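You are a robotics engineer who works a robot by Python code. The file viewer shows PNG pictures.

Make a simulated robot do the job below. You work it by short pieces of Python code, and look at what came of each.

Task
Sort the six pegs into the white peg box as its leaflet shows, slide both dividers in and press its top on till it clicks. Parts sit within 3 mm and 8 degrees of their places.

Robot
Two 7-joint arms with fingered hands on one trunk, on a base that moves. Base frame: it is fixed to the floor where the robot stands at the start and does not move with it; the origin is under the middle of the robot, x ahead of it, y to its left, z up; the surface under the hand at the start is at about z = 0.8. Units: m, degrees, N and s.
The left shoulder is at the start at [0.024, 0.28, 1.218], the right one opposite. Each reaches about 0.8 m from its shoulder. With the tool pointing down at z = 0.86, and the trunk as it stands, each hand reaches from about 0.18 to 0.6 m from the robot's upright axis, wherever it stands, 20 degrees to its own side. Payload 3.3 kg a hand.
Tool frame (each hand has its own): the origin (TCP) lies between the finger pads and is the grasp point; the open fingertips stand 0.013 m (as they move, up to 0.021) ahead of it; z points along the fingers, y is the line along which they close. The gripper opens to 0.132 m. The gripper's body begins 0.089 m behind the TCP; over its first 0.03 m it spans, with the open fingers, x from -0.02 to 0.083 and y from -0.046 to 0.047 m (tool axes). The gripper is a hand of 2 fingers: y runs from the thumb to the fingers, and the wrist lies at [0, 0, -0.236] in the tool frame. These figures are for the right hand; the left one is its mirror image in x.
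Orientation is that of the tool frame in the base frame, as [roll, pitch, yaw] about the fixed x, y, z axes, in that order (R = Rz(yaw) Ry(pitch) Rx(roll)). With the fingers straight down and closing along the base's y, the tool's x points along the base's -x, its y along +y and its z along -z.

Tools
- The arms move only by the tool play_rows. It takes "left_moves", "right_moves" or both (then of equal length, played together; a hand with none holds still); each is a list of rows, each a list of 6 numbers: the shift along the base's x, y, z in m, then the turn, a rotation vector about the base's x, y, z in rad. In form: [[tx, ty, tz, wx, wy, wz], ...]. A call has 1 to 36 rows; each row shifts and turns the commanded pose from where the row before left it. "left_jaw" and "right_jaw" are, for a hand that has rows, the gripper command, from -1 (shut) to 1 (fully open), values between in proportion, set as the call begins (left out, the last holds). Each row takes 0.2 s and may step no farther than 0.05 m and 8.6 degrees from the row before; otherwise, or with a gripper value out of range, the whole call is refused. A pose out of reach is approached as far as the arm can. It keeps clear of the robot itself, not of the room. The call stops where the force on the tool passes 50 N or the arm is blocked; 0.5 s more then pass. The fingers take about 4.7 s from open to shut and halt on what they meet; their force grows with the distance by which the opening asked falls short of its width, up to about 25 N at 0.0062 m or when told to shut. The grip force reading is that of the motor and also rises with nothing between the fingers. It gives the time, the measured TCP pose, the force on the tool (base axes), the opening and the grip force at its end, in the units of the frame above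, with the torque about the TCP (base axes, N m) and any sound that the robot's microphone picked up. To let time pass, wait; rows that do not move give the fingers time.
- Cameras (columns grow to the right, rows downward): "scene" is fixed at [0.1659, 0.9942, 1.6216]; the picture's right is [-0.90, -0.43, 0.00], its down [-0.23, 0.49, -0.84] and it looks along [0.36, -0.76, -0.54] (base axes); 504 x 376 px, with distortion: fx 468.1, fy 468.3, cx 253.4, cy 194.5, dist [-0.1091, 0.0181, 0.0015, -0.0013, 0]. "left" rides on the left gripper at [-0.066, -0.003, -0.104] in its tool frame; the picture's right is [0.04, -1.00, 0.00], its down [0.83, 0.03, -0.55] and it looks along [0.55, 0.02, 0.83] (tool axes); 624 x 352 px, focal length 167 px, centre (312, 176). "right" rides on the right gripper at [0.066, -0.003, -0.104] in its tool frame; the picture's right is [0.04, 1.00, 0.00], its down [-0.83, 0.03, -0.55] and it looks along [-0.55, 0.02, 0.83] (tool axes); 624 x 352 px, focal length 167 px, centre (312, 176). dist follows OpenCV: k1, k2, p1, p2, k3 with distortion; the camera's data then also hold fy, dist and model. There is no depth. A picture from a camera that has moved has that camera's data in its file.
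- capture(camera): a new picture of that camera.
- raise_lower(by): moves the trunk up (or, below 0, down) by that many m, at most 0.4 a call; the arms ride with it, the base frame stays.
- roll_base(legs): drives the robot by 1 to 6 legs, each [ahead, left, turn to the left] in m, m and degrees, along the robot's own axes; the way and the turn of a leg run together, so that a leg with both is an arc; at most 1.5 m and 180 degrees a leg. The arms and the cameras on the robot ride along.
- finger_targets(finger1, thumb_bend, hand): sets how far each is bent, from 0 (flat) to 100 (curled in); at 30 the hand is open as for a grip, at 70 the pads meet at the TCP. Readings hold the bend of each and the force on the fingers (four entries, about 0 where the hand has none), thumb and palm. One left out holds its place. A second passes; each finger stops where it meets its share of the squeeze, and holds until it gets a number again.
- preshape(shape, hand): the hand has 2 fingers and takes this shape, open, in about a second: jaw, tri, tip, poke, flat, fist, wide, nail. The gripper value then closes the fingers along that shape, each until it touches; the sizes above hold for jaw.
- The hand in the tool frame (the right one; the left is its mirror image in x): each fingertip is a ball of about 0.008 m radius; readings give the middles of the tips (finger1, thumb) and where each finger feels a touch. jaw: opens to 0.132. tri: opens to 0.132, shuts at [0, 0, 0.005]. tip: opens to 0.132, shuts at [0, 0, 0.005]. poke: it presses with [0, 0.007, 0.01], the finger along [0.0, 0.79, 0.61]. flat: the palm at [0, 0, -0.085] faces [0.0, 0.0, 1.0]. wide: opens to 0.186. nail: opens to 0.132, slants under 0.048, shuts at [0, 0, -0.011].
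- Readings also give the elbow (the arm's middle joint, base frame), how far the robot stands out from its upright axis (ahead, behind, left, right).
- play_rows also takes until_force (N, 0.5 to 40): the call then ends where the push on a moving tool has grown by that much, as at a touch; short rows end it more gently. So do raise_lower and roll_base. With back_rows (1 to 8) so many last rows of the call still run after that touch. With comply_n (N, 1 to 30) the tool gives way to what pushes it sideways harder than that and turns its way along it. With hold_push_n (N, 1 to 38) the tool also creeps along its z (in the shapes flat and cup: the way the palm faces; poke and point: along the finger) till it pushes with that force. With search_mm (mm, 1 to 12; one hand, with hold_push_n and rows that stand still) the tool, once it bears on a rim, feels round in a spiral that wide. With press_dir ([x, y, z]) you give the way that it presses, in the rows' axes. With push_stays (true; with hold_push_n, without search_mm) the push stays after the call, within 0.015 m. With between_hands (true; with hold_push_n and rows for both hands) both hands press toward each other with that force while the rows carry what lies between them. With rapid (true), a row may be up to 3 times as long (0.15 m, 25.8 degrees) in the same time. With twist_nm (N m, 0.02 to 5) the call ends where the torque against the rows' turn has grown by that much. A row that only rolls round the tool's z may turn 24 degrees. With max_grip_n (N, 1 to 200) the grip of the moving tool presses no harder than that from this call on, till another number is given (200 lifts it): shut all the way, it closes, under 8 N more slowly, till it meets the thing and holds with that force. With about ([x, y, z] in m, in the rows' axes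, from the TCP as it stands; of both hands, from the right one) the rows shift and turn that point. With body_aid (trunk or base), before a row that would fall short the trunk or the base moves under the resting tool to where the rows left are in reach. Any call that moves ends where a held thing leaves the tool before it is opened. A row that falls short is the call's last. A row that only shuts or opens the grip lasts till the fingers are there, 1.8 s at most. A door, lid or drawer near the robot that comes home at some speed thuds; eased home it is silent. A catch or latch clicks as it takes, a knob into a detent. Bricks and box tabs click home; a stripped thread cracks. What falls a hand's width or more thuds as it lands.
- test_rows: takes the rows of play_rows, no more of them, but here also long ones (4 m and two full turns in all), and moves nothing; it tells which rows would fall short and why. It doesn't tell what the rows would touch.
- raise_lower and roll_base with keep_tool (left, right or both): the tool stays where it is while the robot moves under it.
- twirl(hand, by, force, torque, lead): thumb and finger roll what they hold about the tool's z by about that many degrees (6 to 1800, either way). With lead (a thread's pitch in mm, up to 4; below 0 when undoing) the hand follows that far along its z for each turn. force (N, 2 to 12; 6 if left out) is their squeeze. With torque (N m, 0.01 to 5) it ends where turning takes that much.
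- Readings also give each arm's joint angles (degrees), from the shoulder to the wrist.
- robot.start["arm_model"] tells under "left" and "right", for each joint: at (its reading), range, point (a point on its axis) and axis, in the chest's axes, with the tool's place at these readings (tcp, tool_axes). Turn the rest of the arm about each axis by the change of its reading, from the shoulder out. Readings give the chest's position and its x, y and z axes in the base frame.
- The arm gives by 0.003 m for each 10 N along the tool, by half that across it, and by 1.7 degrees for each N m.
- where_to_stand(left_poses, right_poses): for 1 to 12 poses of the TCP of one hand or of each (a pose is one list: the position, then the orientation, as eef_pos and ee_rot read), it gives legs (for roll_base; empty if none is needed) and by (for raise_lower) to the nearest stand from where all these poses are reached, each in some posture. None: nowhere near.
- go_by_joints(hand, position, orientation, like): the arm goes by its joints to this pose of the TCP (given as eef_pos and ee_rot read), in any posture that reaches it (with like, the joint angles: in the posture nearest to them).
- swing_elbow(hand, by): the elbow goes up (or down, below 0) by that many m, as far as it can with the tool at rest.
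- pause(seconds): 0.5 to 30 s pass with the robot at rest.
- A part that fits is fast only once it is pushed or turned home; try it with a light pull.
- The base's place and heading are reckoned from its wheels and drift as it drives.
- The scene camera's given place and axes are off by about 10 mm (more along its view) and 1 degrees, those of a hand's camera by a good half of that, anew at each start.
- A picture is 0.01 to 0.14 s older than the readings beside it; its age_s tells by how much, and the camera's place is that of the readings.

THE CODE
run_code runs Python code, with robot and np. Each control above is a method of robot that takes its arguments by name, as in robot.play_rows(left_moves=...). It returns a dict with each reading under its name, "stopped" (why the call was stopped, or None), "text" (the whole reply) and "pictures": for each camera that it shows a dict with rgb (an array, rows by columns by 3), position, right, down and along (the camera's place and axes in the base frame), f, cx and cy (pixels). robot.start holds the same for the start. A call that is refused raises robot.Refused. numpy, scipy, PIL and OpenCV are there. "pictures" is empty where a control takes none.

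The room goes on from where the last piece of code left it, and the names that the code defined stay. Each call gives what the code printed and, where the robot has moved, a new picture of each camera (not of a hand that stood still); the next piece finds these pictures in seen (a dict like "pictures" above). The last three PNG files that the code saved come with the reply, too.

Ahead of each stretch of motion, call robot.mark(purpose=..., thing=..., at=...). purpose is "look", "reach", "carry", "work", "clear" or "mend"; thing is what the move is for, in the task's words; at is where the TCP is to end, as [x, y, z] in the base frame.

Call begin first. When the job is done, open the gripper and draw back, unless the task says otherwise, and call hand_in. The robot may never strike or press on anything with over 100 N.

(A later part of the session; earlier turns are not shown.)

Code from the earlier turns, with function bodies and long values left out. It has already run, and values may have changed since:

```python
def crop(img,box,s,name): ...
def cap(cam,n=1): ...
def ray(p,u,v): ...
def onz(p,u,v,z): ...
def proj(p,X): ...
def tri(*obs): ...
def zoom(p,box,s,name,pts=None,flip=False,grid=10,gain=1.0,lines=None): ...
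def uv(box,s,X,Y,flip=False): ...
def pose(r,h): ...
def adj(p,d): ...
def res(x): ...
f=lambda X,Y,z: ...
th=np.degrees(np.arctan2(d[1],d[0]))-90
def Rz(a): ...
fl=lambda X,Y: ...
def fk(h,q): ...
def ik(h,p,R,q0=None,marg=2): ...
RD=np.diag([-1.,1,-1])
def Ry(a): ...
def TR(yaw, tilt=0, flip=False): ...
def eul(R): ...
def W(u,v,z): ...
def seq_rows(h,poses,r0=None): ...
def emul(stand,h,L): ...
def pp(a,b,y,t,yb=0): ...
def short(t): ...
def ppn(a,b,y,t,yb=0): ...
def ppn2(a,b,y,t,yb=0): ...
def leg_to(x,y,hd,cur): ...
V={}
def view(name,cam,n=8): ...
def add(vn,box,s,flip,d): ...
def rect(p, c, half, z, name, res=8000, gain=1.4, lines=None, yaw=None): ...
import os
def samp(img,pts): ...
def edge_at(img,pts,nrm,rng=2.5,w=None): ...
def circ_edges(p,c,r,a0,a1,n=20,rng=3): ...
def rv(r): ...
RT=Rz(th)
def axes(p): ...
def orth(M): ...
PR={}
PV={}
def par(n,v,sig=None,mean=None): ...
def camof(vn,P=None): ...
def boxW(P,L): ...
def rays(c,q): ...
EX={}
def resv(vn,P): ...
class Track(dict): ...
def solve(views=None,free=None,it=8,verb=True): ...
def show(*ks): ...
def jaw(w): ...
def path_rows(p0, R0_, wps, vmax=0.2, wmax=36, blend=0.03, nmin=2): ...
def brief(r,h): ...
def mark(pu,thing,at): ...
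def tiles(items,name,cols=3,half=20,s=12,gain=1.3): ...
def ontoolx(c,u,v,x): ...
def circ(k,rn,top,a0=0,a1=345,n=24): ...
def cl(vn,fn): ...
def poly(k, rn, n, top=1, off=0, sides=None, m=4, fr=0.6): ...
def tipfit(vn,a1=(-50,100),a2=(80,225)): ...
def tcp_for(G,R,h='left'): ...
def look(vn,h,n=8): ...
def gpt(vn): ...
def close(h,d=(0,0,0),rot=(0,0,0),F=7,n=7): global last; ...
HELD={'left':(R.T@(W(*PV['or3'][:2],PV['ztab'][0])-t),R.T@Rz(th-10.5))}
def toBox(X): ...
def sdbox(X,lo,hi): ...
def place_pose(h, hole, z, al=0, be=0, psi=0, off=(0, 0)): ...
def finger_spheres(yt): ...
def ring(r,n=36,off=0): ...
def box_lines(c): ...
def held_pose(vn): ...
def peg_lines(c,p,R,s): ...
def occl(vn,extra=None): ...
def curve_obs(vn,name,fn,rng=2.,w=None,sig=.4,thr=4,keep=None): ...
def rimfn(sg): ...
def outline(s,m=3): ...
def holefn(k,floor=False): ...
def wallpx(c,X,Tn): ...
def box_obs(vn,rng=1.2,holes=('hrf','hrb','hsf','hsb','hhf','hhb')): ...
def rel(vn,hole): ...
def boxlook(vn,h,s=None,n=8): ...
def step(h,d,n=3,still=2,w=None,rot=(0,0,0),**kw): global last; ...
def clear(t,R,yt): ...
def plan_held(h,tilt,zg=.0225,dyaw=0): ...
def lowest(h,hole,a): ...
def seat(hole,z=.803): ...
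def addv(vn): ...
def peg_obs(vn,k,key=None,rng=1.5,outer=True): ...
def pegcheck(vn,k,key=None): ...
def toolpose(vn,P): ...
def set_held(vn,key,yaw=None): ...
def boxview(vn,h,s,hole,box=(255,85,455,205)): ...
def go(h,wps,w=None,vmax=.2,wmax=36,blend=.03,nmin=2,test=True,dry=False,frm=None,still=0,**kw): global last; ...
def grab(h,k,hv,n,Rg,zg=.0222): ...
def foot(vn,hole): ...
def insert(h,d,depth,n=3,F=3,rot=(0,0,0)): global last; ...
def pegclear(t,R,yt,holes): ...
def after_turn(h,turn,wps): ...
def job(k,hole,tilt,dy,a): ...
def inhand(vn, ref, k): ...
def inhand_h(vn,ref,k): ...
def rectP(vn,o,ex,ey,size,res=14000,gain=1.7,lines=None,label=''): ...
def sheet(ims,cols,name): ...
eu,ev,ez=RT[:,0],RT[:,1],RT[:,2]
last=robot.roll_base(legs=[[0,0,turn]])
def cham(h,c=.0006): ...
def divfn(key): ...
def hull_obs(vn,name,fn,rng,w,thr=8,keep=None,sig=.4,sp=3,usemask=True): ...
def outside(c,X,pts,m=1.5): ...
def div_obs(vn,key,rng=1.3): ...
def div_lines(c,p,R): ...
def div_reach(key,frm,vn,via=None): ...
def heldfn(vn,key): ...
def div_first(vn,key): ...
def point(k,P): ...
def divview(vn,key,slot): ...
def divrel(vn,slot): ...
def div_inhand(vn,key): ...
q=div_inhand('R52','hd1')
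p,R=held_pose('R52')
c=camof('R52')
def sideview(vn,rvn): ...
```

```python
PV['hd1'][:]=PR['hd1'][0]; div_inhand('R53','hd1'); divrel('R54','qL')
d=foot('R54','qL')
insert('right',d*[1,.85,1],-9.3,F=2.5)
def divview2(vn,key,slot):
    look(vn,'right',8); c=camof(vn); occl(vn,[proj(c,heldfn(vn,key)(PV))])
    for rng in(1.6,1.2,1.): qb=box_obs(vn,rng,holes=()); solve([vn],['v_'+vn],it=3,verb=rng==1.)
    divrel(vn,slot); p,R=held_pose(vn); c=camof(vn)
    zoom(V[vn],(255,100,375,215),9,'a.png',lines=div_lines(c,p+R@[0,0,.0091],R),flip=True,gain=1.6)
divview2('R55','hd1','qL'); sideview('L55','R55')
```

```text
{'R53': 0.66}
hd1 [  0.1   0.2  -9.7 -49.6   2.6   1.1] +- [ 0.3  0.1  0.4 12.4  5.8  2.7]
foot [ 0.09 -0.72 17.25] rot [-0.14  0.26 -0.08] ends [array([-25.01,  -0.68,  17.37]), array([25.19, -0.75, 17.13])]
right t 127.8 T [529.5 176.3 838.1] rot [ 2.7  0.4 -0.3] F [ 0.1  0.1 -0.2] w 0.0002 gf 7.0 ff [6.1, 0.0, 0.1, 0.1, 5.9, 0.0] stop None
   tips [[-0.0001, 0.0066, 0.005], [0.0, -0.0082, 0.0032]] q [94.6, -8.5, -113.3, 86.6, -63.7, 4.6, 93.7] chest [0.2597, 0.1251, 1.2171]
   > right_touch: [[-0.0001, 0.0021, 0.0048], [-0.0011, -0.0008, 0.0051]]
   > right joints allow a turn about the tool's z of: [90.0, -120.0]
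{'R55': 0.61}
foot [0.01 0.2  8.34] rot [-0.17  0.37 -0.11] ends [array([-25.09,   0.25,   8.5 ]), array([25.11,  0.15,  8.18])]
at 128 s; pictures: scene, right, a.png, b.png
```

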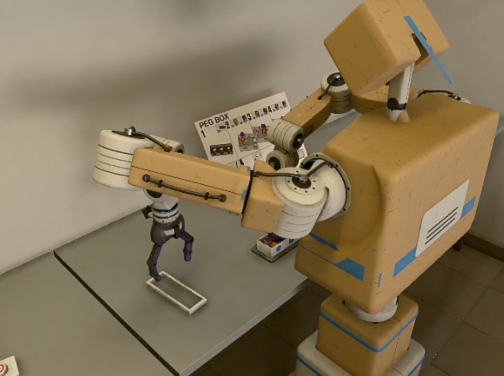

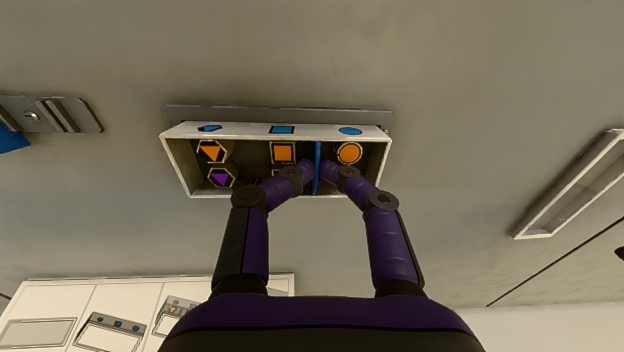

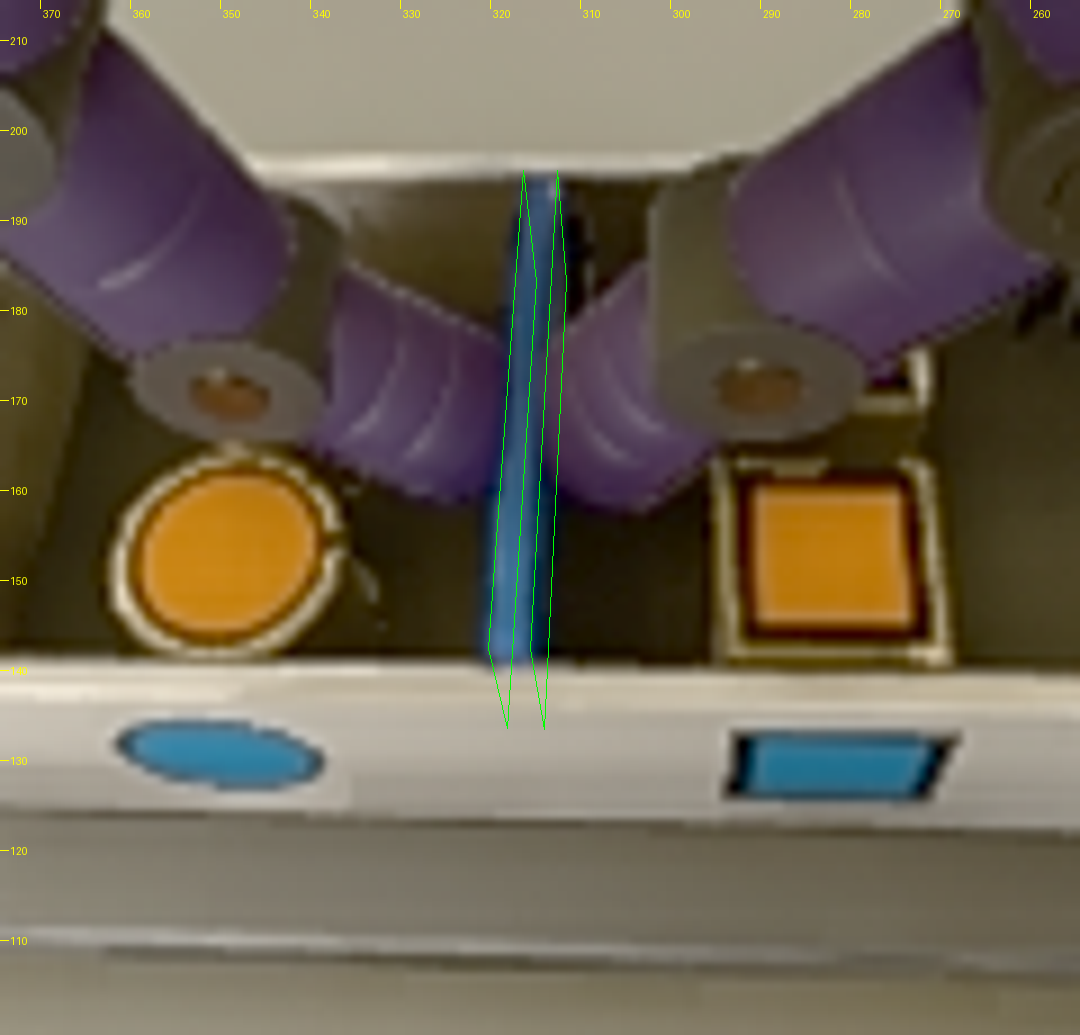

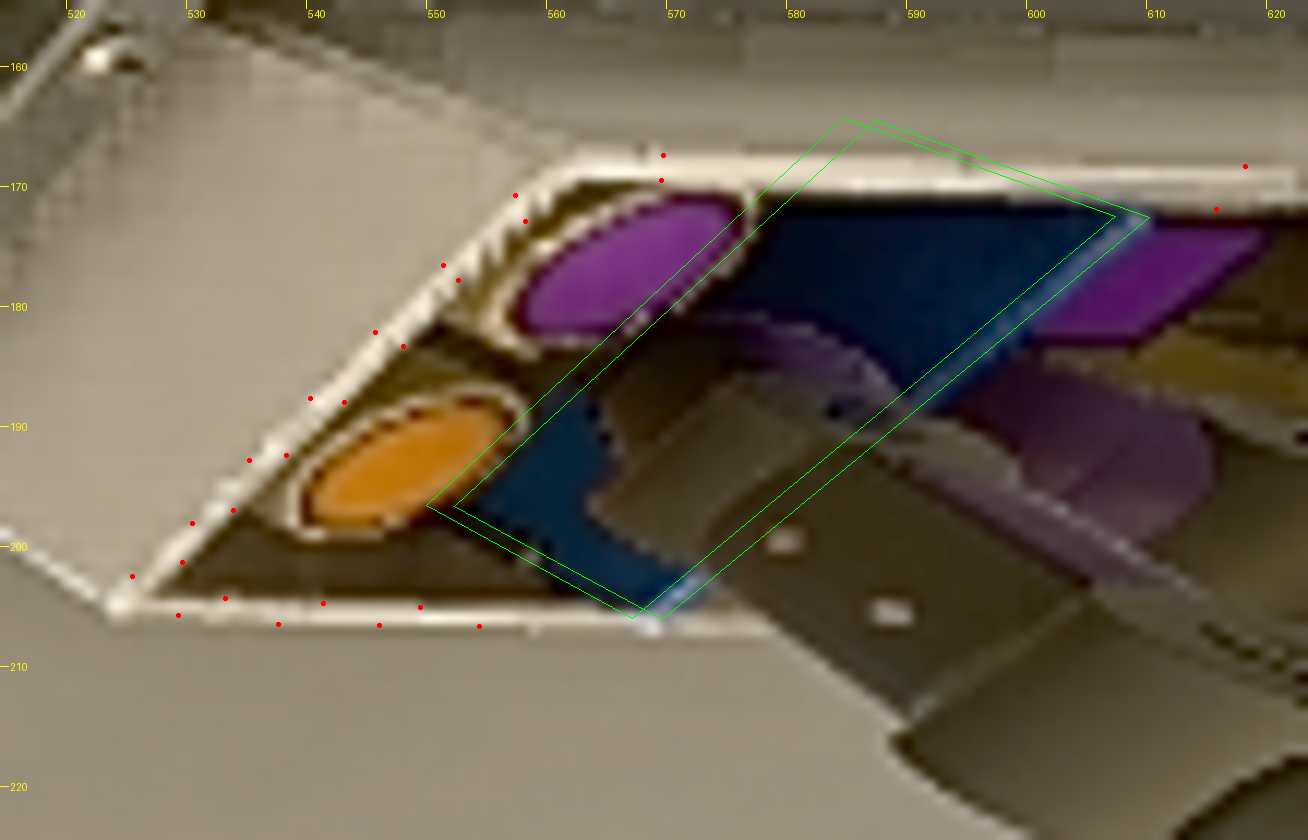

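```python
mark('clear','first divider',np.array(last['right_eef_pos'])+[0,0,.025])
step('right',(0,0,0),n=1,still=2,w=.0055)
def seatlines(c,slot): return div_lines(c,point(slot,PV)+[0,0,.0091],RT@rv([0,0,PV['box'][2]]))
def seatview(n,slots):
    vn='R%d'%n; look(vn,'right',8); occl(vn)
    for rng in(1.6,1.2,1.): qb=box_obs(vn,rng,holes=()); solve([vn],['v_'+vn],it=3,verb=rng==1.)
    c=camof(vn); zoom(V[vn],(215,100,415,215),7,'a.png',lines=sum([seatlines(c,s) for s in slots],[]),flip=True,gain=1.6)
    vn='L%d'%n; look(vn,'left',8); V[vn]['mask']=V['L55']['mask']
    for rng in(1.6,1.1): qb=box_obs(vn,rng,holes=()); solve([vn],['v_'+vn],it=3,verb=False)
    c=camof(vn); zoom(V[vn],(515,155,624,225),12,'b.png',lines=sum([seatlines(c,s) for s in slots],[]),gain=1.5)
seatview(56,['qL'])
```

```text
right t 129.1 T [529.5 176.3 838.3] rot [ 2.7  0.3 -0.3] F [0.1 0.6 0.2] w 0.0042 gf 0.0 ff [0.0, 0.0, 0.1, 0.0, 0.4, 0.0] stop None
   tips [[0.0, 0.0098, 0.0054], [-0.0005, -0.0106, 0.0049]] q [94.6, -8.5, -113.3, 86.7, -63.6, 4.6, 93.7] chest [0.2597, 0.1251, 1.2171]
   > left_mean force: [0.27, -0.14, -0.11]
   > right_mean force: [0.23, 0.07, -0.01]
   > right_touch: [-, [-0.0017, -0.0184, 0.0083]]
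   > right joints allow a turn about the tool's z of: [90.0, -120.0]
{'R56': 0.74}
at 129 s; pictures: scene, right, a.png, b.png
```

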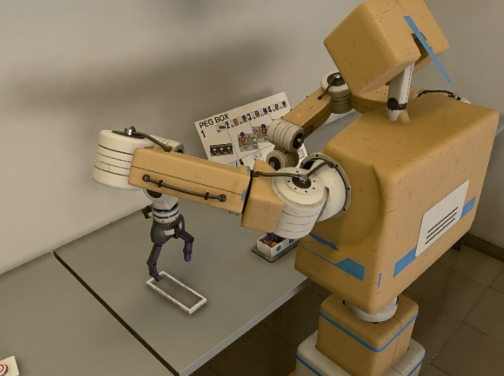

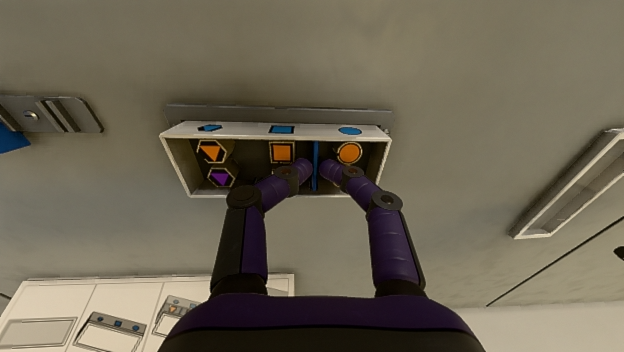

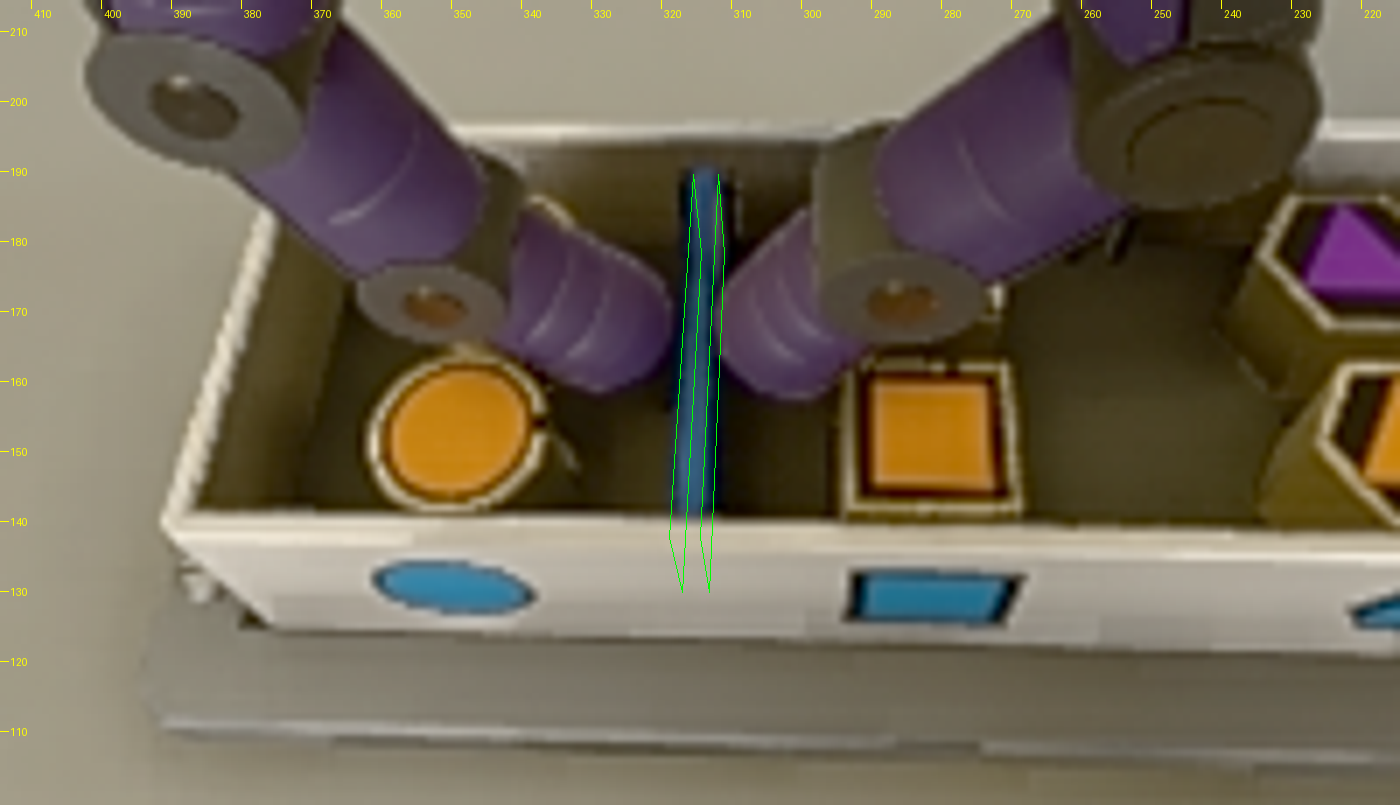

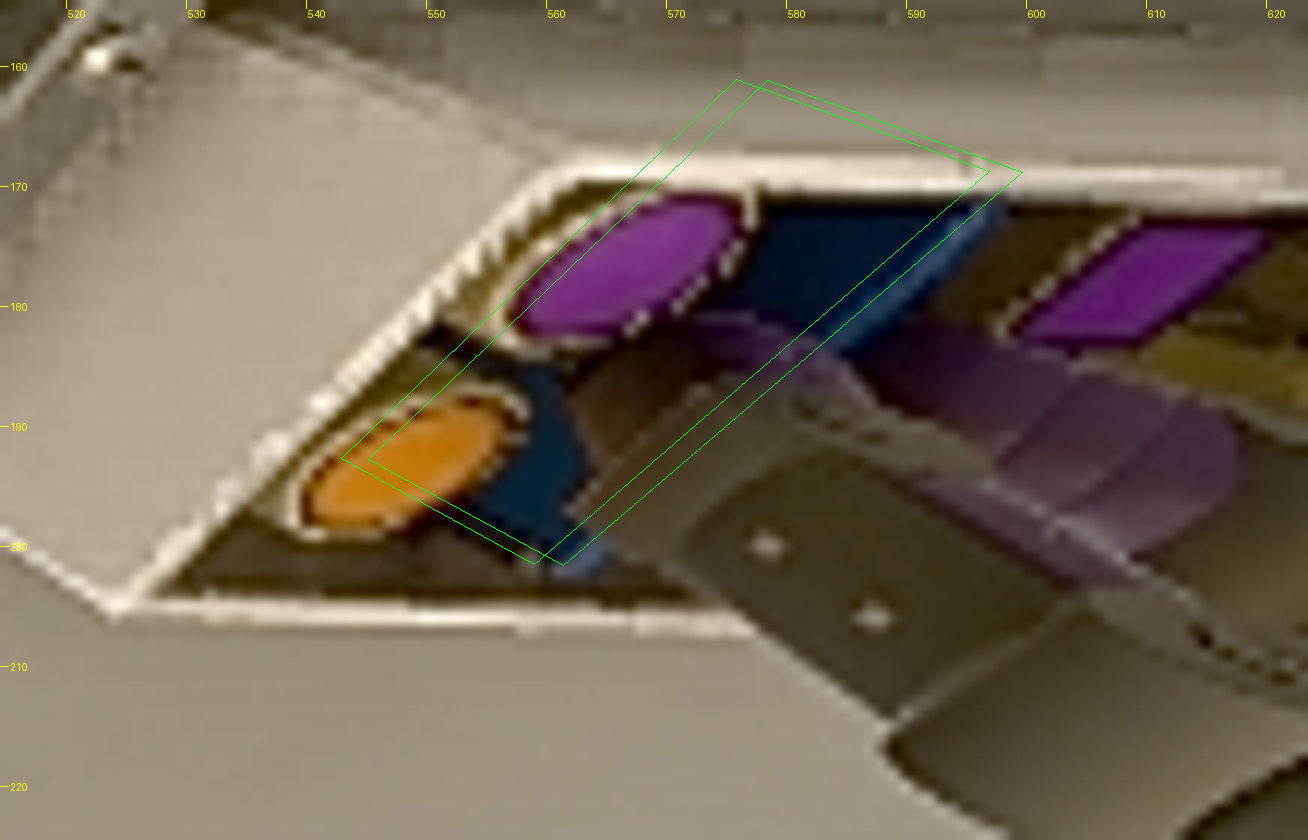

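```python
t,R=toolpose('R56',PV); up=(t+[0,0,.028],R)
go('right',[up],frm='R56',vmax=.08,test=False)
seatview(57,['qL'])
ims=[]
for vn,sv in[('L47',1),('L48',1),('L8',-1),('L7',-1)]:
    ims.append(rectP(vn,boxW(PV,[0,sv*.080,.82])[0],eu,ez,(.06,.04),res=9000,lines=[[(-.03,-.008),(.03,-.008)]]))
ims.append(rectP('L57',boxW(PV,[0,.027+.0015,.82])[0],eu,ez,(.06,.04),res=9000,lines=[[(-.03,.0102),(.03,.0102)]]))
sheet(ims,2,'c.png')
```

```text
right t 130.2 T [530.1 176.9 868.9] rot [ 2.7  0.3 -0.3] F [-0.1  1.2 -0.3] w 0.0039 gf 0.0 ff [0.0, 0.0, 0.0, 0.0, 0.1, 0.0] stop None
   tips [[0.0, 0.0098, 0.0054], [-0.0005, -0.0106, 0.0049]] q [98.0, -7.4, -110.1, 89.2, -66.3, 6.9, 95.1] chest [0.2597, 0.125, 1.2171]
   > right joints allow a turn about the tool's z of: [80.0, -130.0]
{'R57': 0.76}
at 130 s; pictures: scene, right, a.png, b.png, c.png
```

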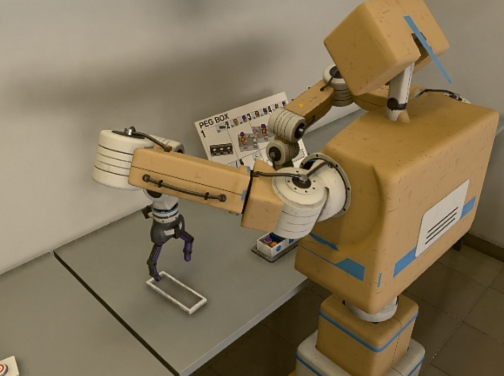

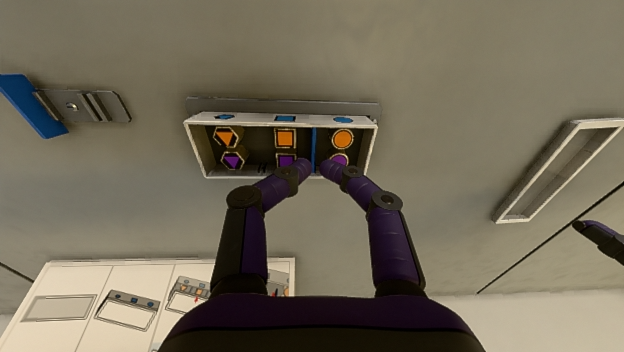

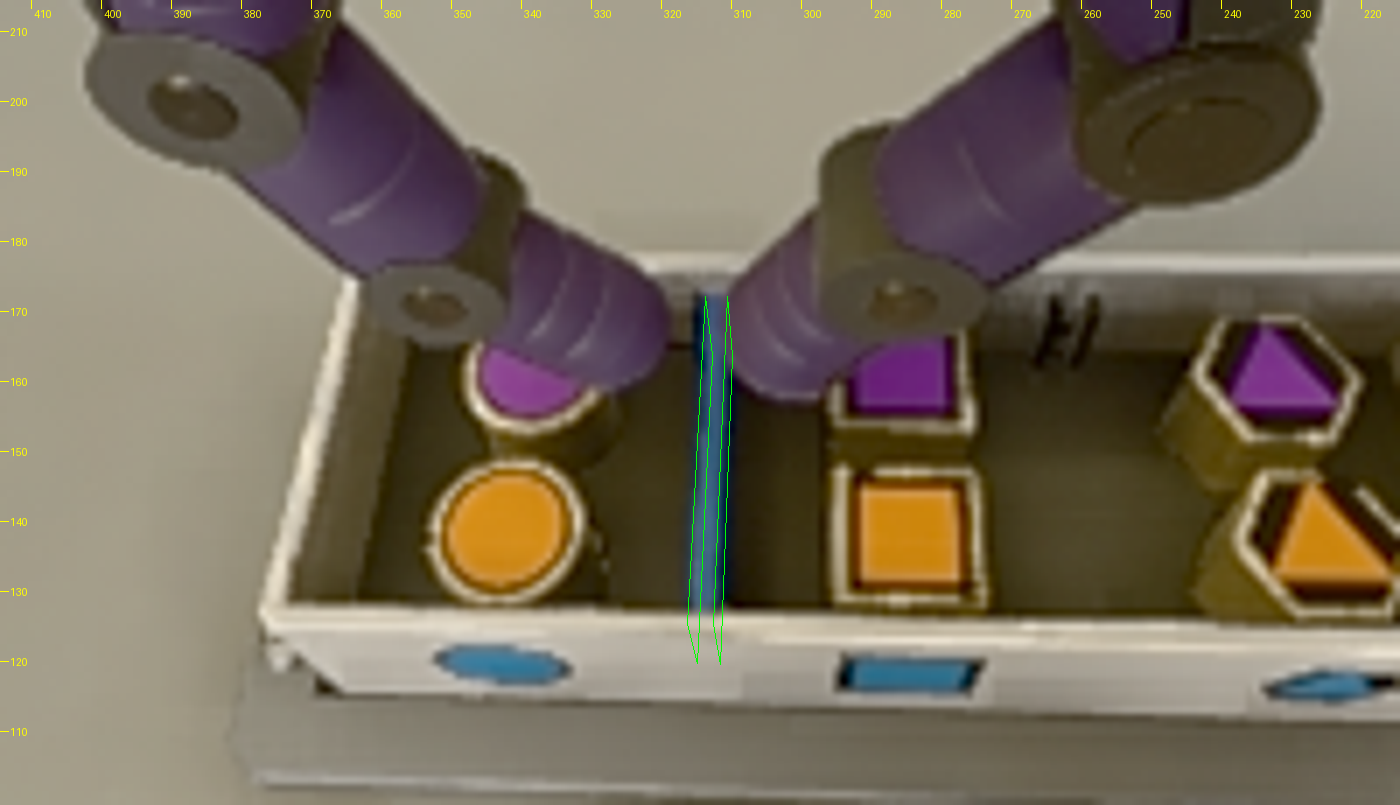

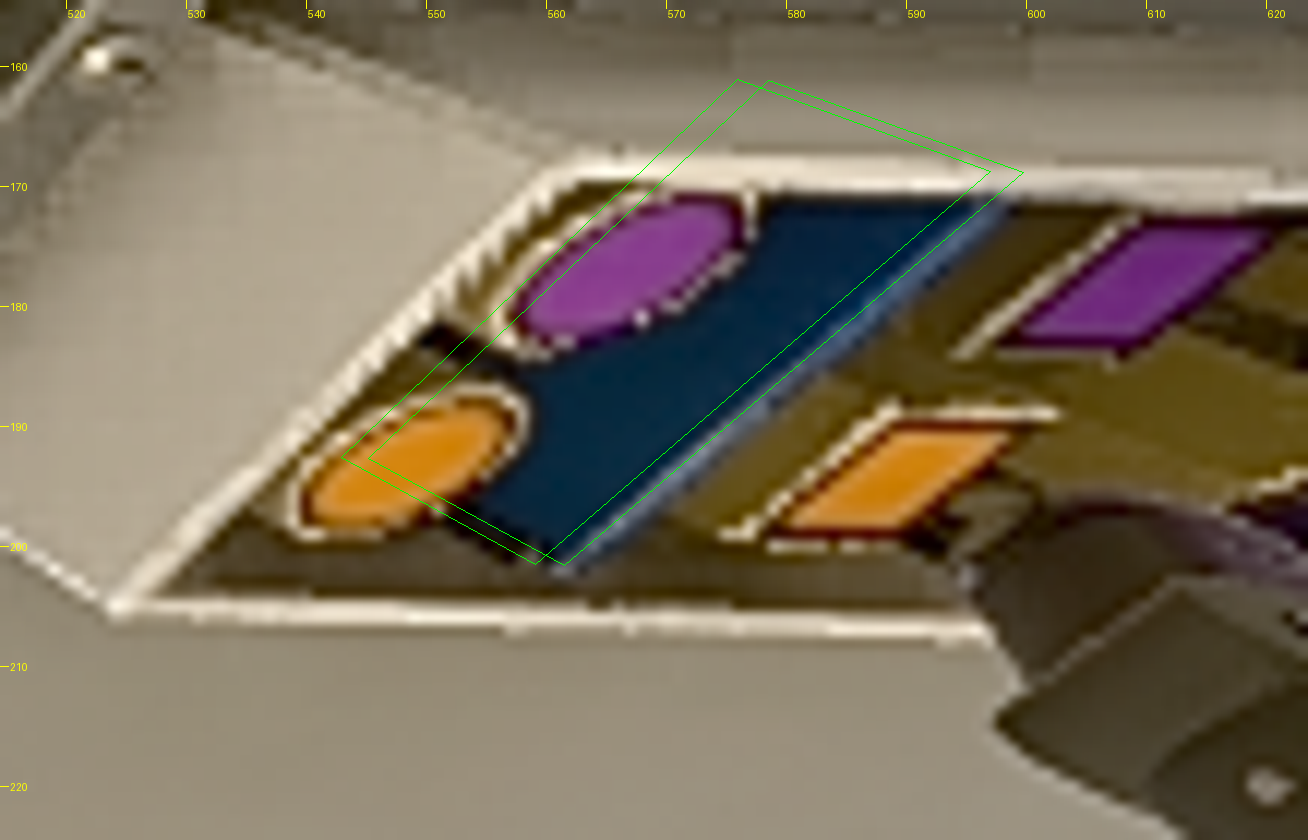

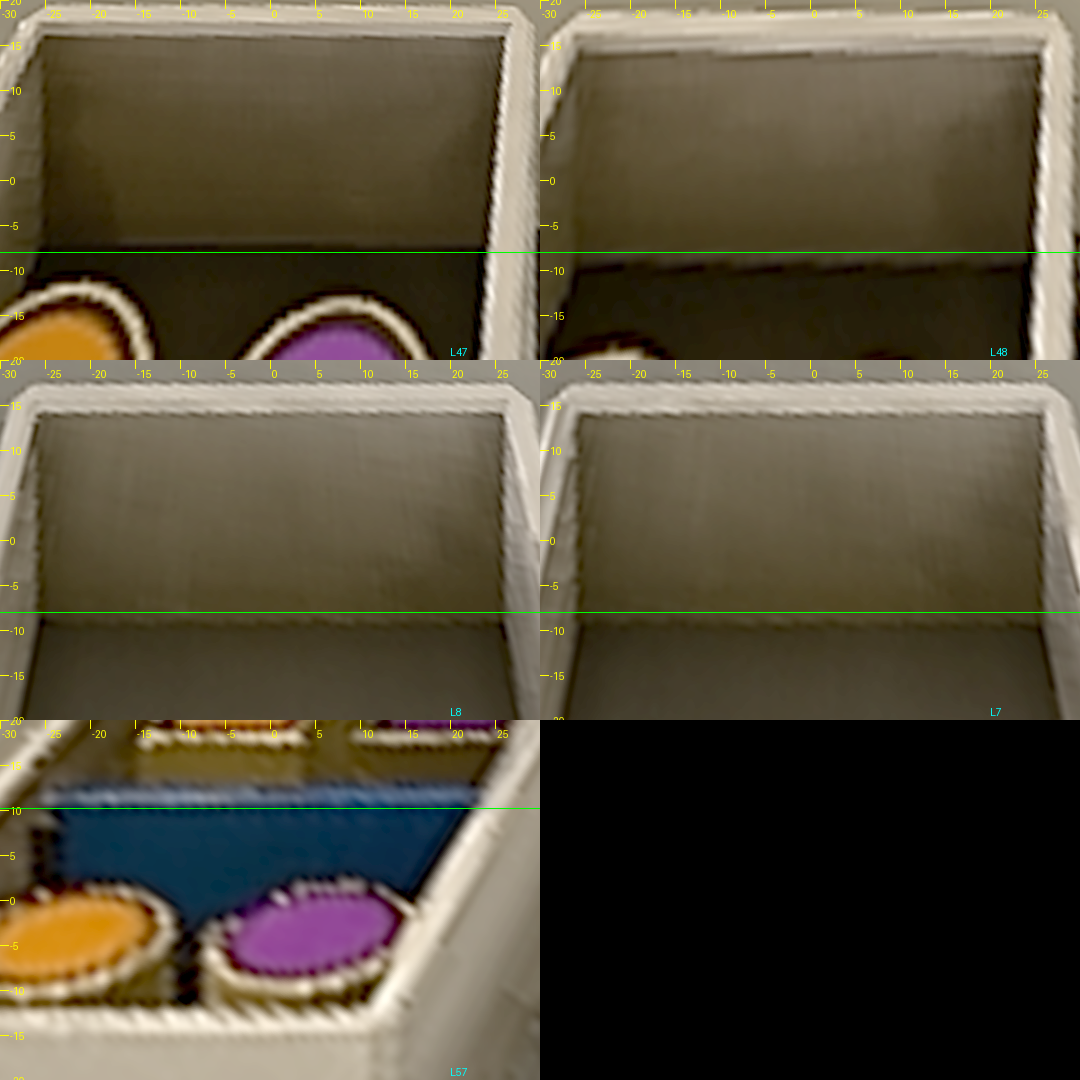

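```python
mark('reach','second divider',W(*PV['d2'][:2],.822))
d,dy=div_reach('d2','R57','R58',via=[(W(.505,-.04,.875),TR(th,0))])
if np.linalg.norm(d)<.0028 and abs(dy)<1:
    os.rename('a.png','b.png')
    close('right',d,rot=(0,0,np.radians(dy)*.5),n=6)
    div_first('R59','d2')
```

```text
right t 134.2 T [499.8 -72.2 820.9] rot [ 0.1  0.  -0. ] F [-0.3 -0.3 -0.2] w 0.0146 gf 0.1 ff [0.0, 0.0, 0.0, 0.0, 0.1, 0.0] stop None
   tips [[-0.0001, 0.0158, 0.0063], [-0.0007, -0.0156, 0.0052]] q [96.9, 35.8, -123.0, 118.2, -61.2, -9.5, 76.4] chest [0.2588, 0.1228, 1.2182]
   > left_mean force: [-0.23, 0.05, -0.03]
   > right_mean force: [-0.06, 0.2, -0.01]
   > right joints allow a turn about the tool's z of: [100.0, -250.0]
{'R58': 1.15}
d2b [498.8 -70.9 812.4   2.1  -3.6  -6.8] +- [0.3 0.1 0.4 7.3 3.  3.2]
v_R58 [ 0.4 -0.4  0.6  0.8 -1.4 -0.7] +- [0.4 0.3 0.3 1.4 1.5 1.4]
div-grip [-0.3691  0.3968 -0.0075] -0.48193806092915037
right t 135.6 T [499.5 -71.9 820.6] rot [ 0.1  0.  -0.4] F [ 1.6 -0.3  0.6] w 0.0 gf 7.2 ff [6.8, 0.0, 0.0, 0.0, 6.8, 0.1] stop None
   tips [[0.0008, 0.0082, 0.0045], [0.0, -0.0065, 0.004]] q [96.8, 35.7, -123.0, 118.2, -61.2, -9.5, 76.9] chest [0.2588, 0.1228, 1.2182]
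   > left_mean force: [-0.25, -0.14, 0.15]
   > right_mean force: [-0.12, -0.11, 0.35]
   > right_touch: [[-0.0003, 0.0025, 0.005], [-0.0002, -0.0014, 0.0051]]
   > right joints allow a turn about the tool's z of: [100.0, -250.0]
hd2 [-0.7 -0.3 -9.3 -1.1 -0.2 -0.9] +- [-0. -0. -0. -0. -0. -0.]
{'R59': 0.59}
hd2 [ -0.1   0.6  -9.1 -32.4  -1.6  11.3] +- [ 0.3  0.1  0.4 11.6  5.9  2.6]
at 136 s; pictures: scene, right, b.png, a.png
```

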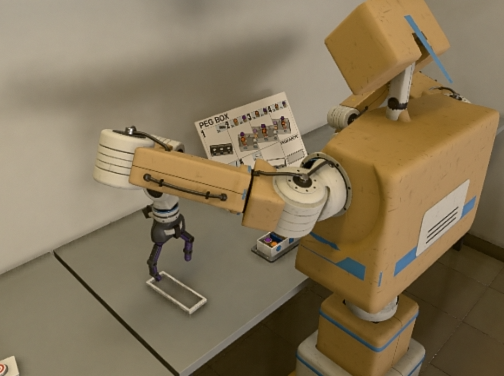

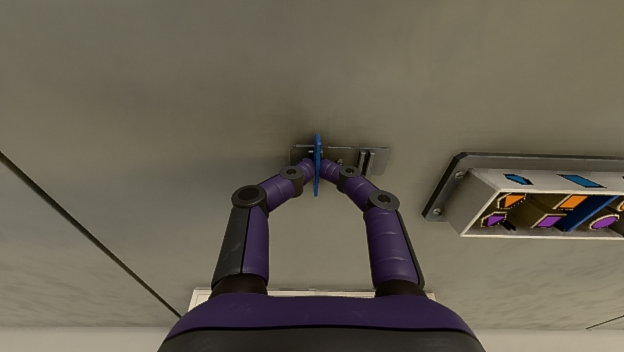

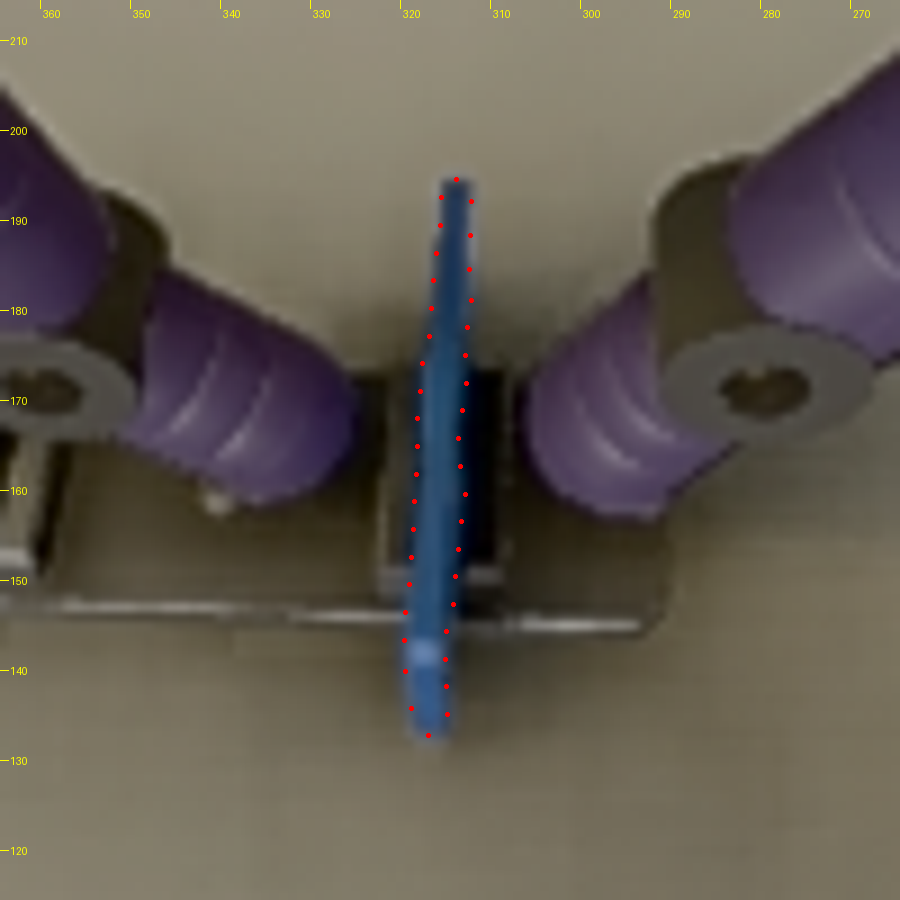

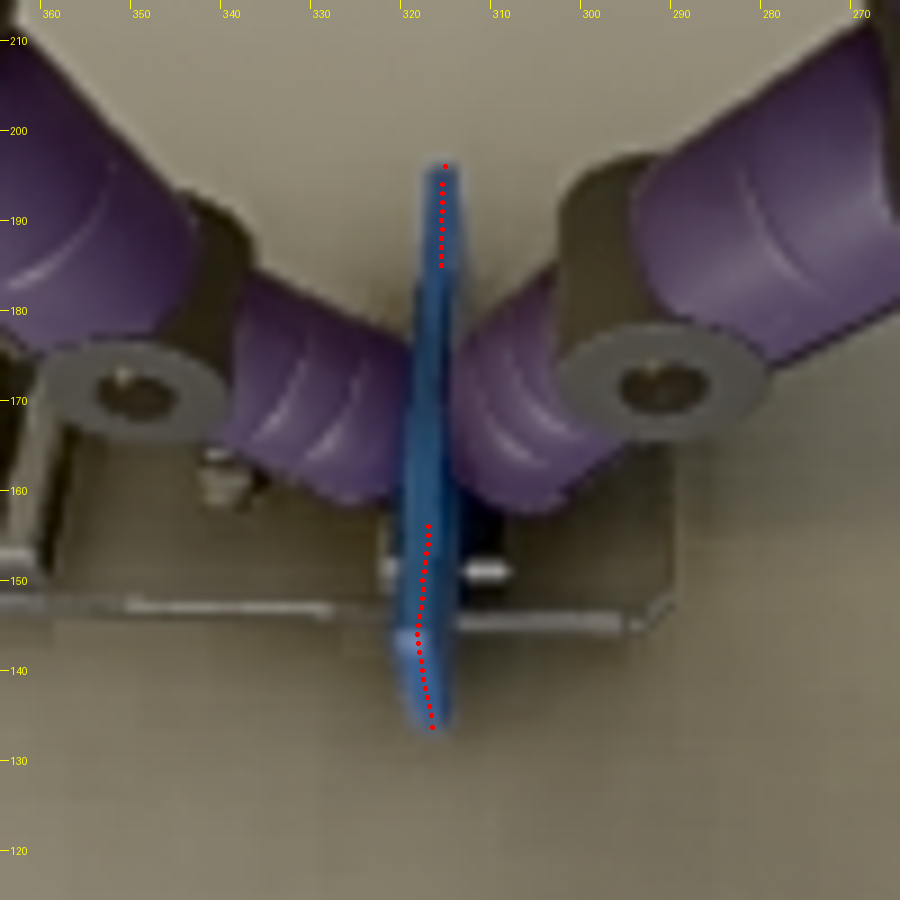

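```python
PV['hd2'][3]=-.05; Q=RD.T@rv(PV['hd2'][3:]); HELD['right']=(RD.T@PV['hd2'][:3]-Q@[0,0,PV['dd'][2]],Q)
t0,R0_=toolpose('R59',PV)
mark('carry','second divider',place_pose('right','qR',.819)[0])
go('right',[(t0+[0,0,.055],R0_),place_pose('right','qR',.862,off=(0,-.004)),place_pose('right','qR',.8385)],frm='R59',vmax=.13,blend=.018,still=2)
divview('R60','hd2','qR')
```

```text
right t 139.5 T [530.5 123.7 857. ] rot [ 2.7  0.1 -0.6] F [-0.2 -0.4  0.9] w 0.0 gf 7.1 ff [6.9, 0.0, 0.0, 0.0, 6.9, 0.0] stop None
   tips [[0.0008, 0.0082, 0.0045], [0.0002, -0.007, 0.0048]] q [97.9, 2.2, -112.7, 98.8, -64.1, 3.0, 94.3] chest [0.2611, 0.1241, 1.2186]
   > left_mean force: [-0.12, 0.07, 0.25]
   > right_mean force: [0.14, 0.07, -0.39]
   > right_touch: [[0.0002, 0.0027, 0.0049], [0.0005, -0.0006, 0.0046]]
   > right joints allow a turn about the tool's z of: [80.0, -280.0]
{'R60': 0.77}
{'R60': 0.64}
hd2 [ -0.3   0.8  -9.1 -34.4  -0.8  -1.8] +- [ 0.3  0.1  0.4 12.   5.8  2.6]
foot [ 0.11  1.43 27.62] rot [ 0.76  0.04 -0.4 ] ends [array([-24.99,   1.61,  27.64]), array([25.21,  1.26, 27.6 ])]
at 139 s; pictures: scene, right, a.png
```

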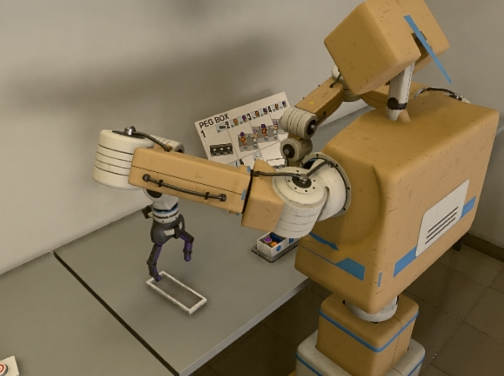

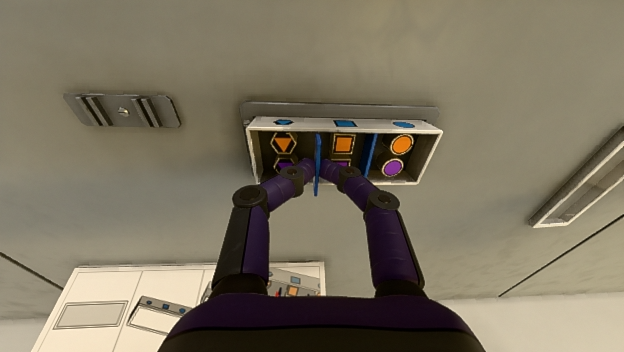

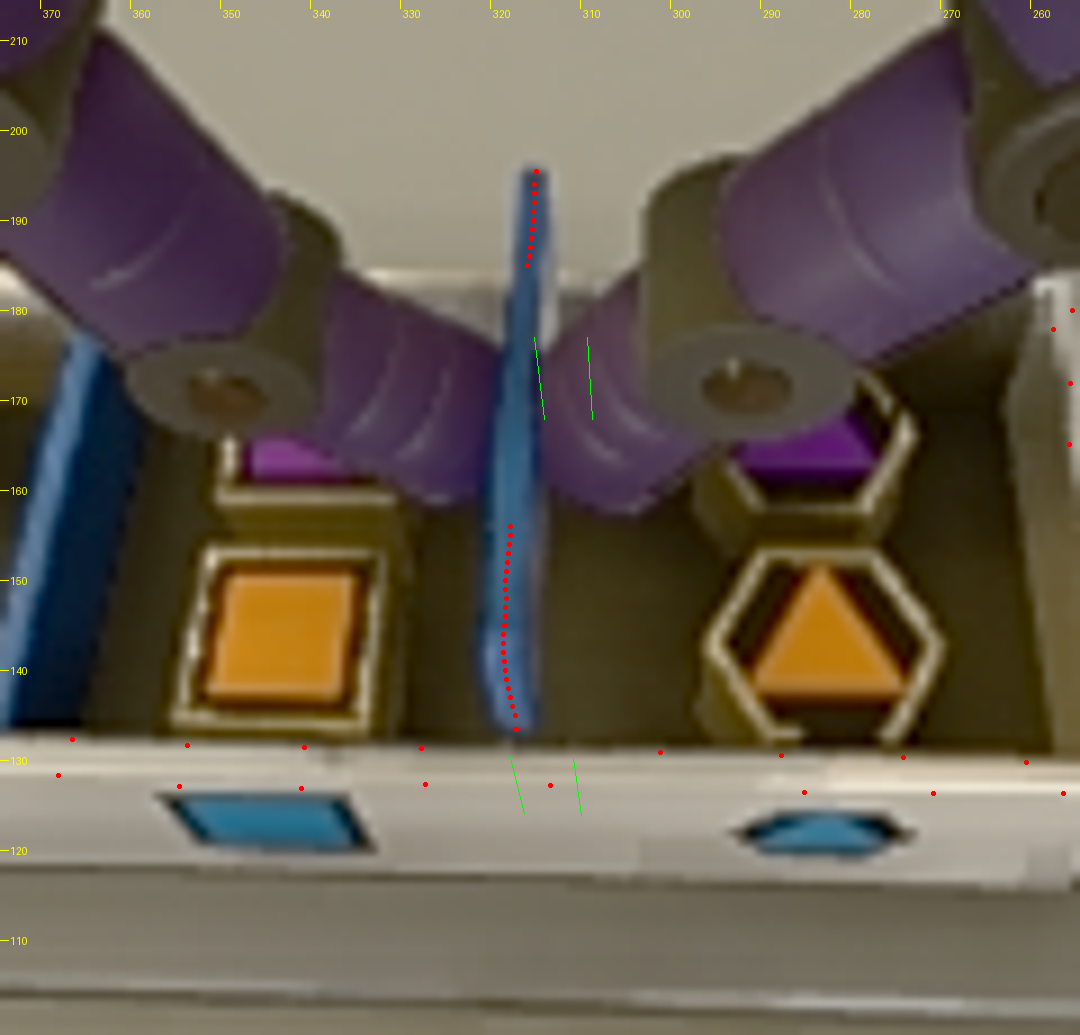

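```python
mark('work','second divider',place_pose('right','qR',.82)[0])
go('right',[place_pose('right','qR',.8325,off=(0,.0002))],frm='R60',vmax=.02,wmax=8,still=1,until_force=2.5)
divview2('R61','hd2','qR')
```

```text
right t 140.6 T [529.1 120.3 849.4] rot [ 1.8  0.2 -0.5] F [-0.4  0.4  0.4] w 0.0 gf 6.5 ff [7.0, 0.0, 0.0, 0.1, 6.9, 0.0] stop None
   tips [[0.0008, 0.0082, 0.0045], [0.0002, -0.007, 0.0048]] q [97.0, 1.4, -113.5, 97.6, -64.2, 2.6, 94.0] chest [0.2611, 0.1241, 1.2186]
   > right_touch: [[0.0002, 0.002, 0.0046], [0.0, -0.0015, 0.0048]]
   > right joints allow a turn about the tool's z of: [80.0, -280.0]
{'R61': 0.65}
foot [-0.29 -0.1  20.21] rot [-0.03  0.04 -0.47] ends [array([-25.39,   0.1 ,  20.23]), array([24.81, -0.31, 20.19])]
at 141 s; pictures: scene, right, a.png
```

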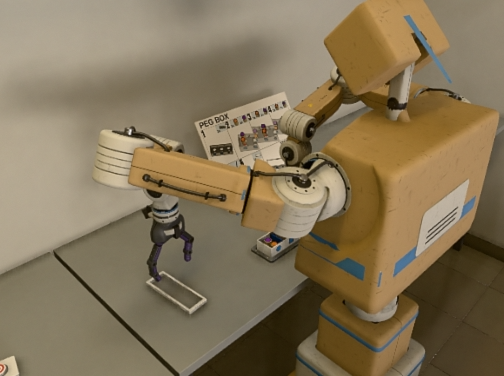

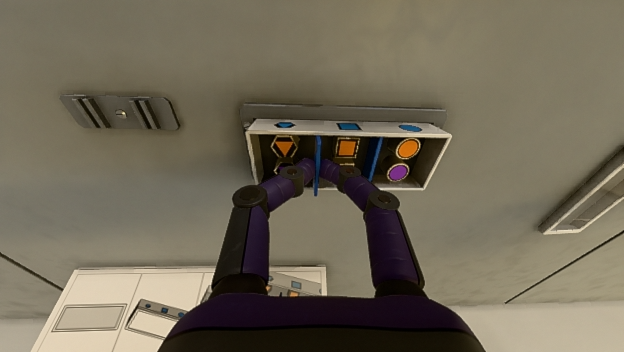

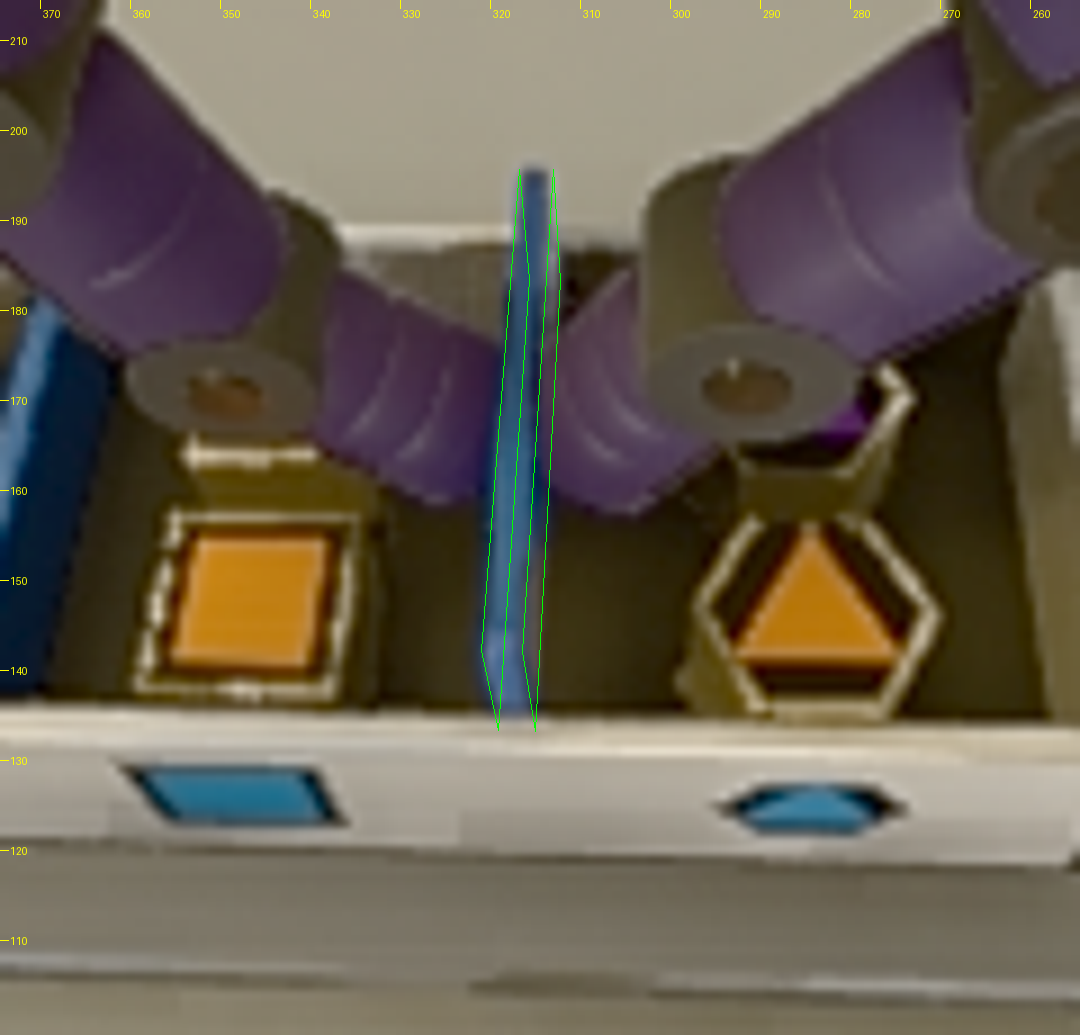

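```python
d=foot('R61','qR')+[.1,-.15,0]
insert('right',d,-8.8,n=5,F=2.5,rot=(0,0,.35))
divview2('R62','hd2','qR')
```

```text
right t 142.1 T [529.9 121.  838.5] rot [ 1.7  0.2 -0. ] F [0.3 1.  0.1] w 0.0 gf 7.0 ff [6.9, 0.0, 0.0, 0.1, 6.9, 0.1] stop None
   tips [[0.0008, 0.0082, 0.0045], [0.0002, -0.007, 0.0048]] q [95.5, 0.9, -114.4, 96.4, -63.5, 1.7, 92.7] chest [0.2612, 0.1241, 1.2186]
   > right_touch: [[-0.0005, 0.0011, 0.0051], [-0.0002, -0.0009, 0.0053]]
   > right joints allow a turn about the tool's z of: [80.0, -280.0]
{'R62': 0.78}
foot [-0.42  0.13  9.19] rot [-0.12  0.11  0.04] ends [array([-25.52,   0.11,   9.24]), array([24.68,  0.15,  9.14])]
at 142 s; pictures: scene, right, a.png
```

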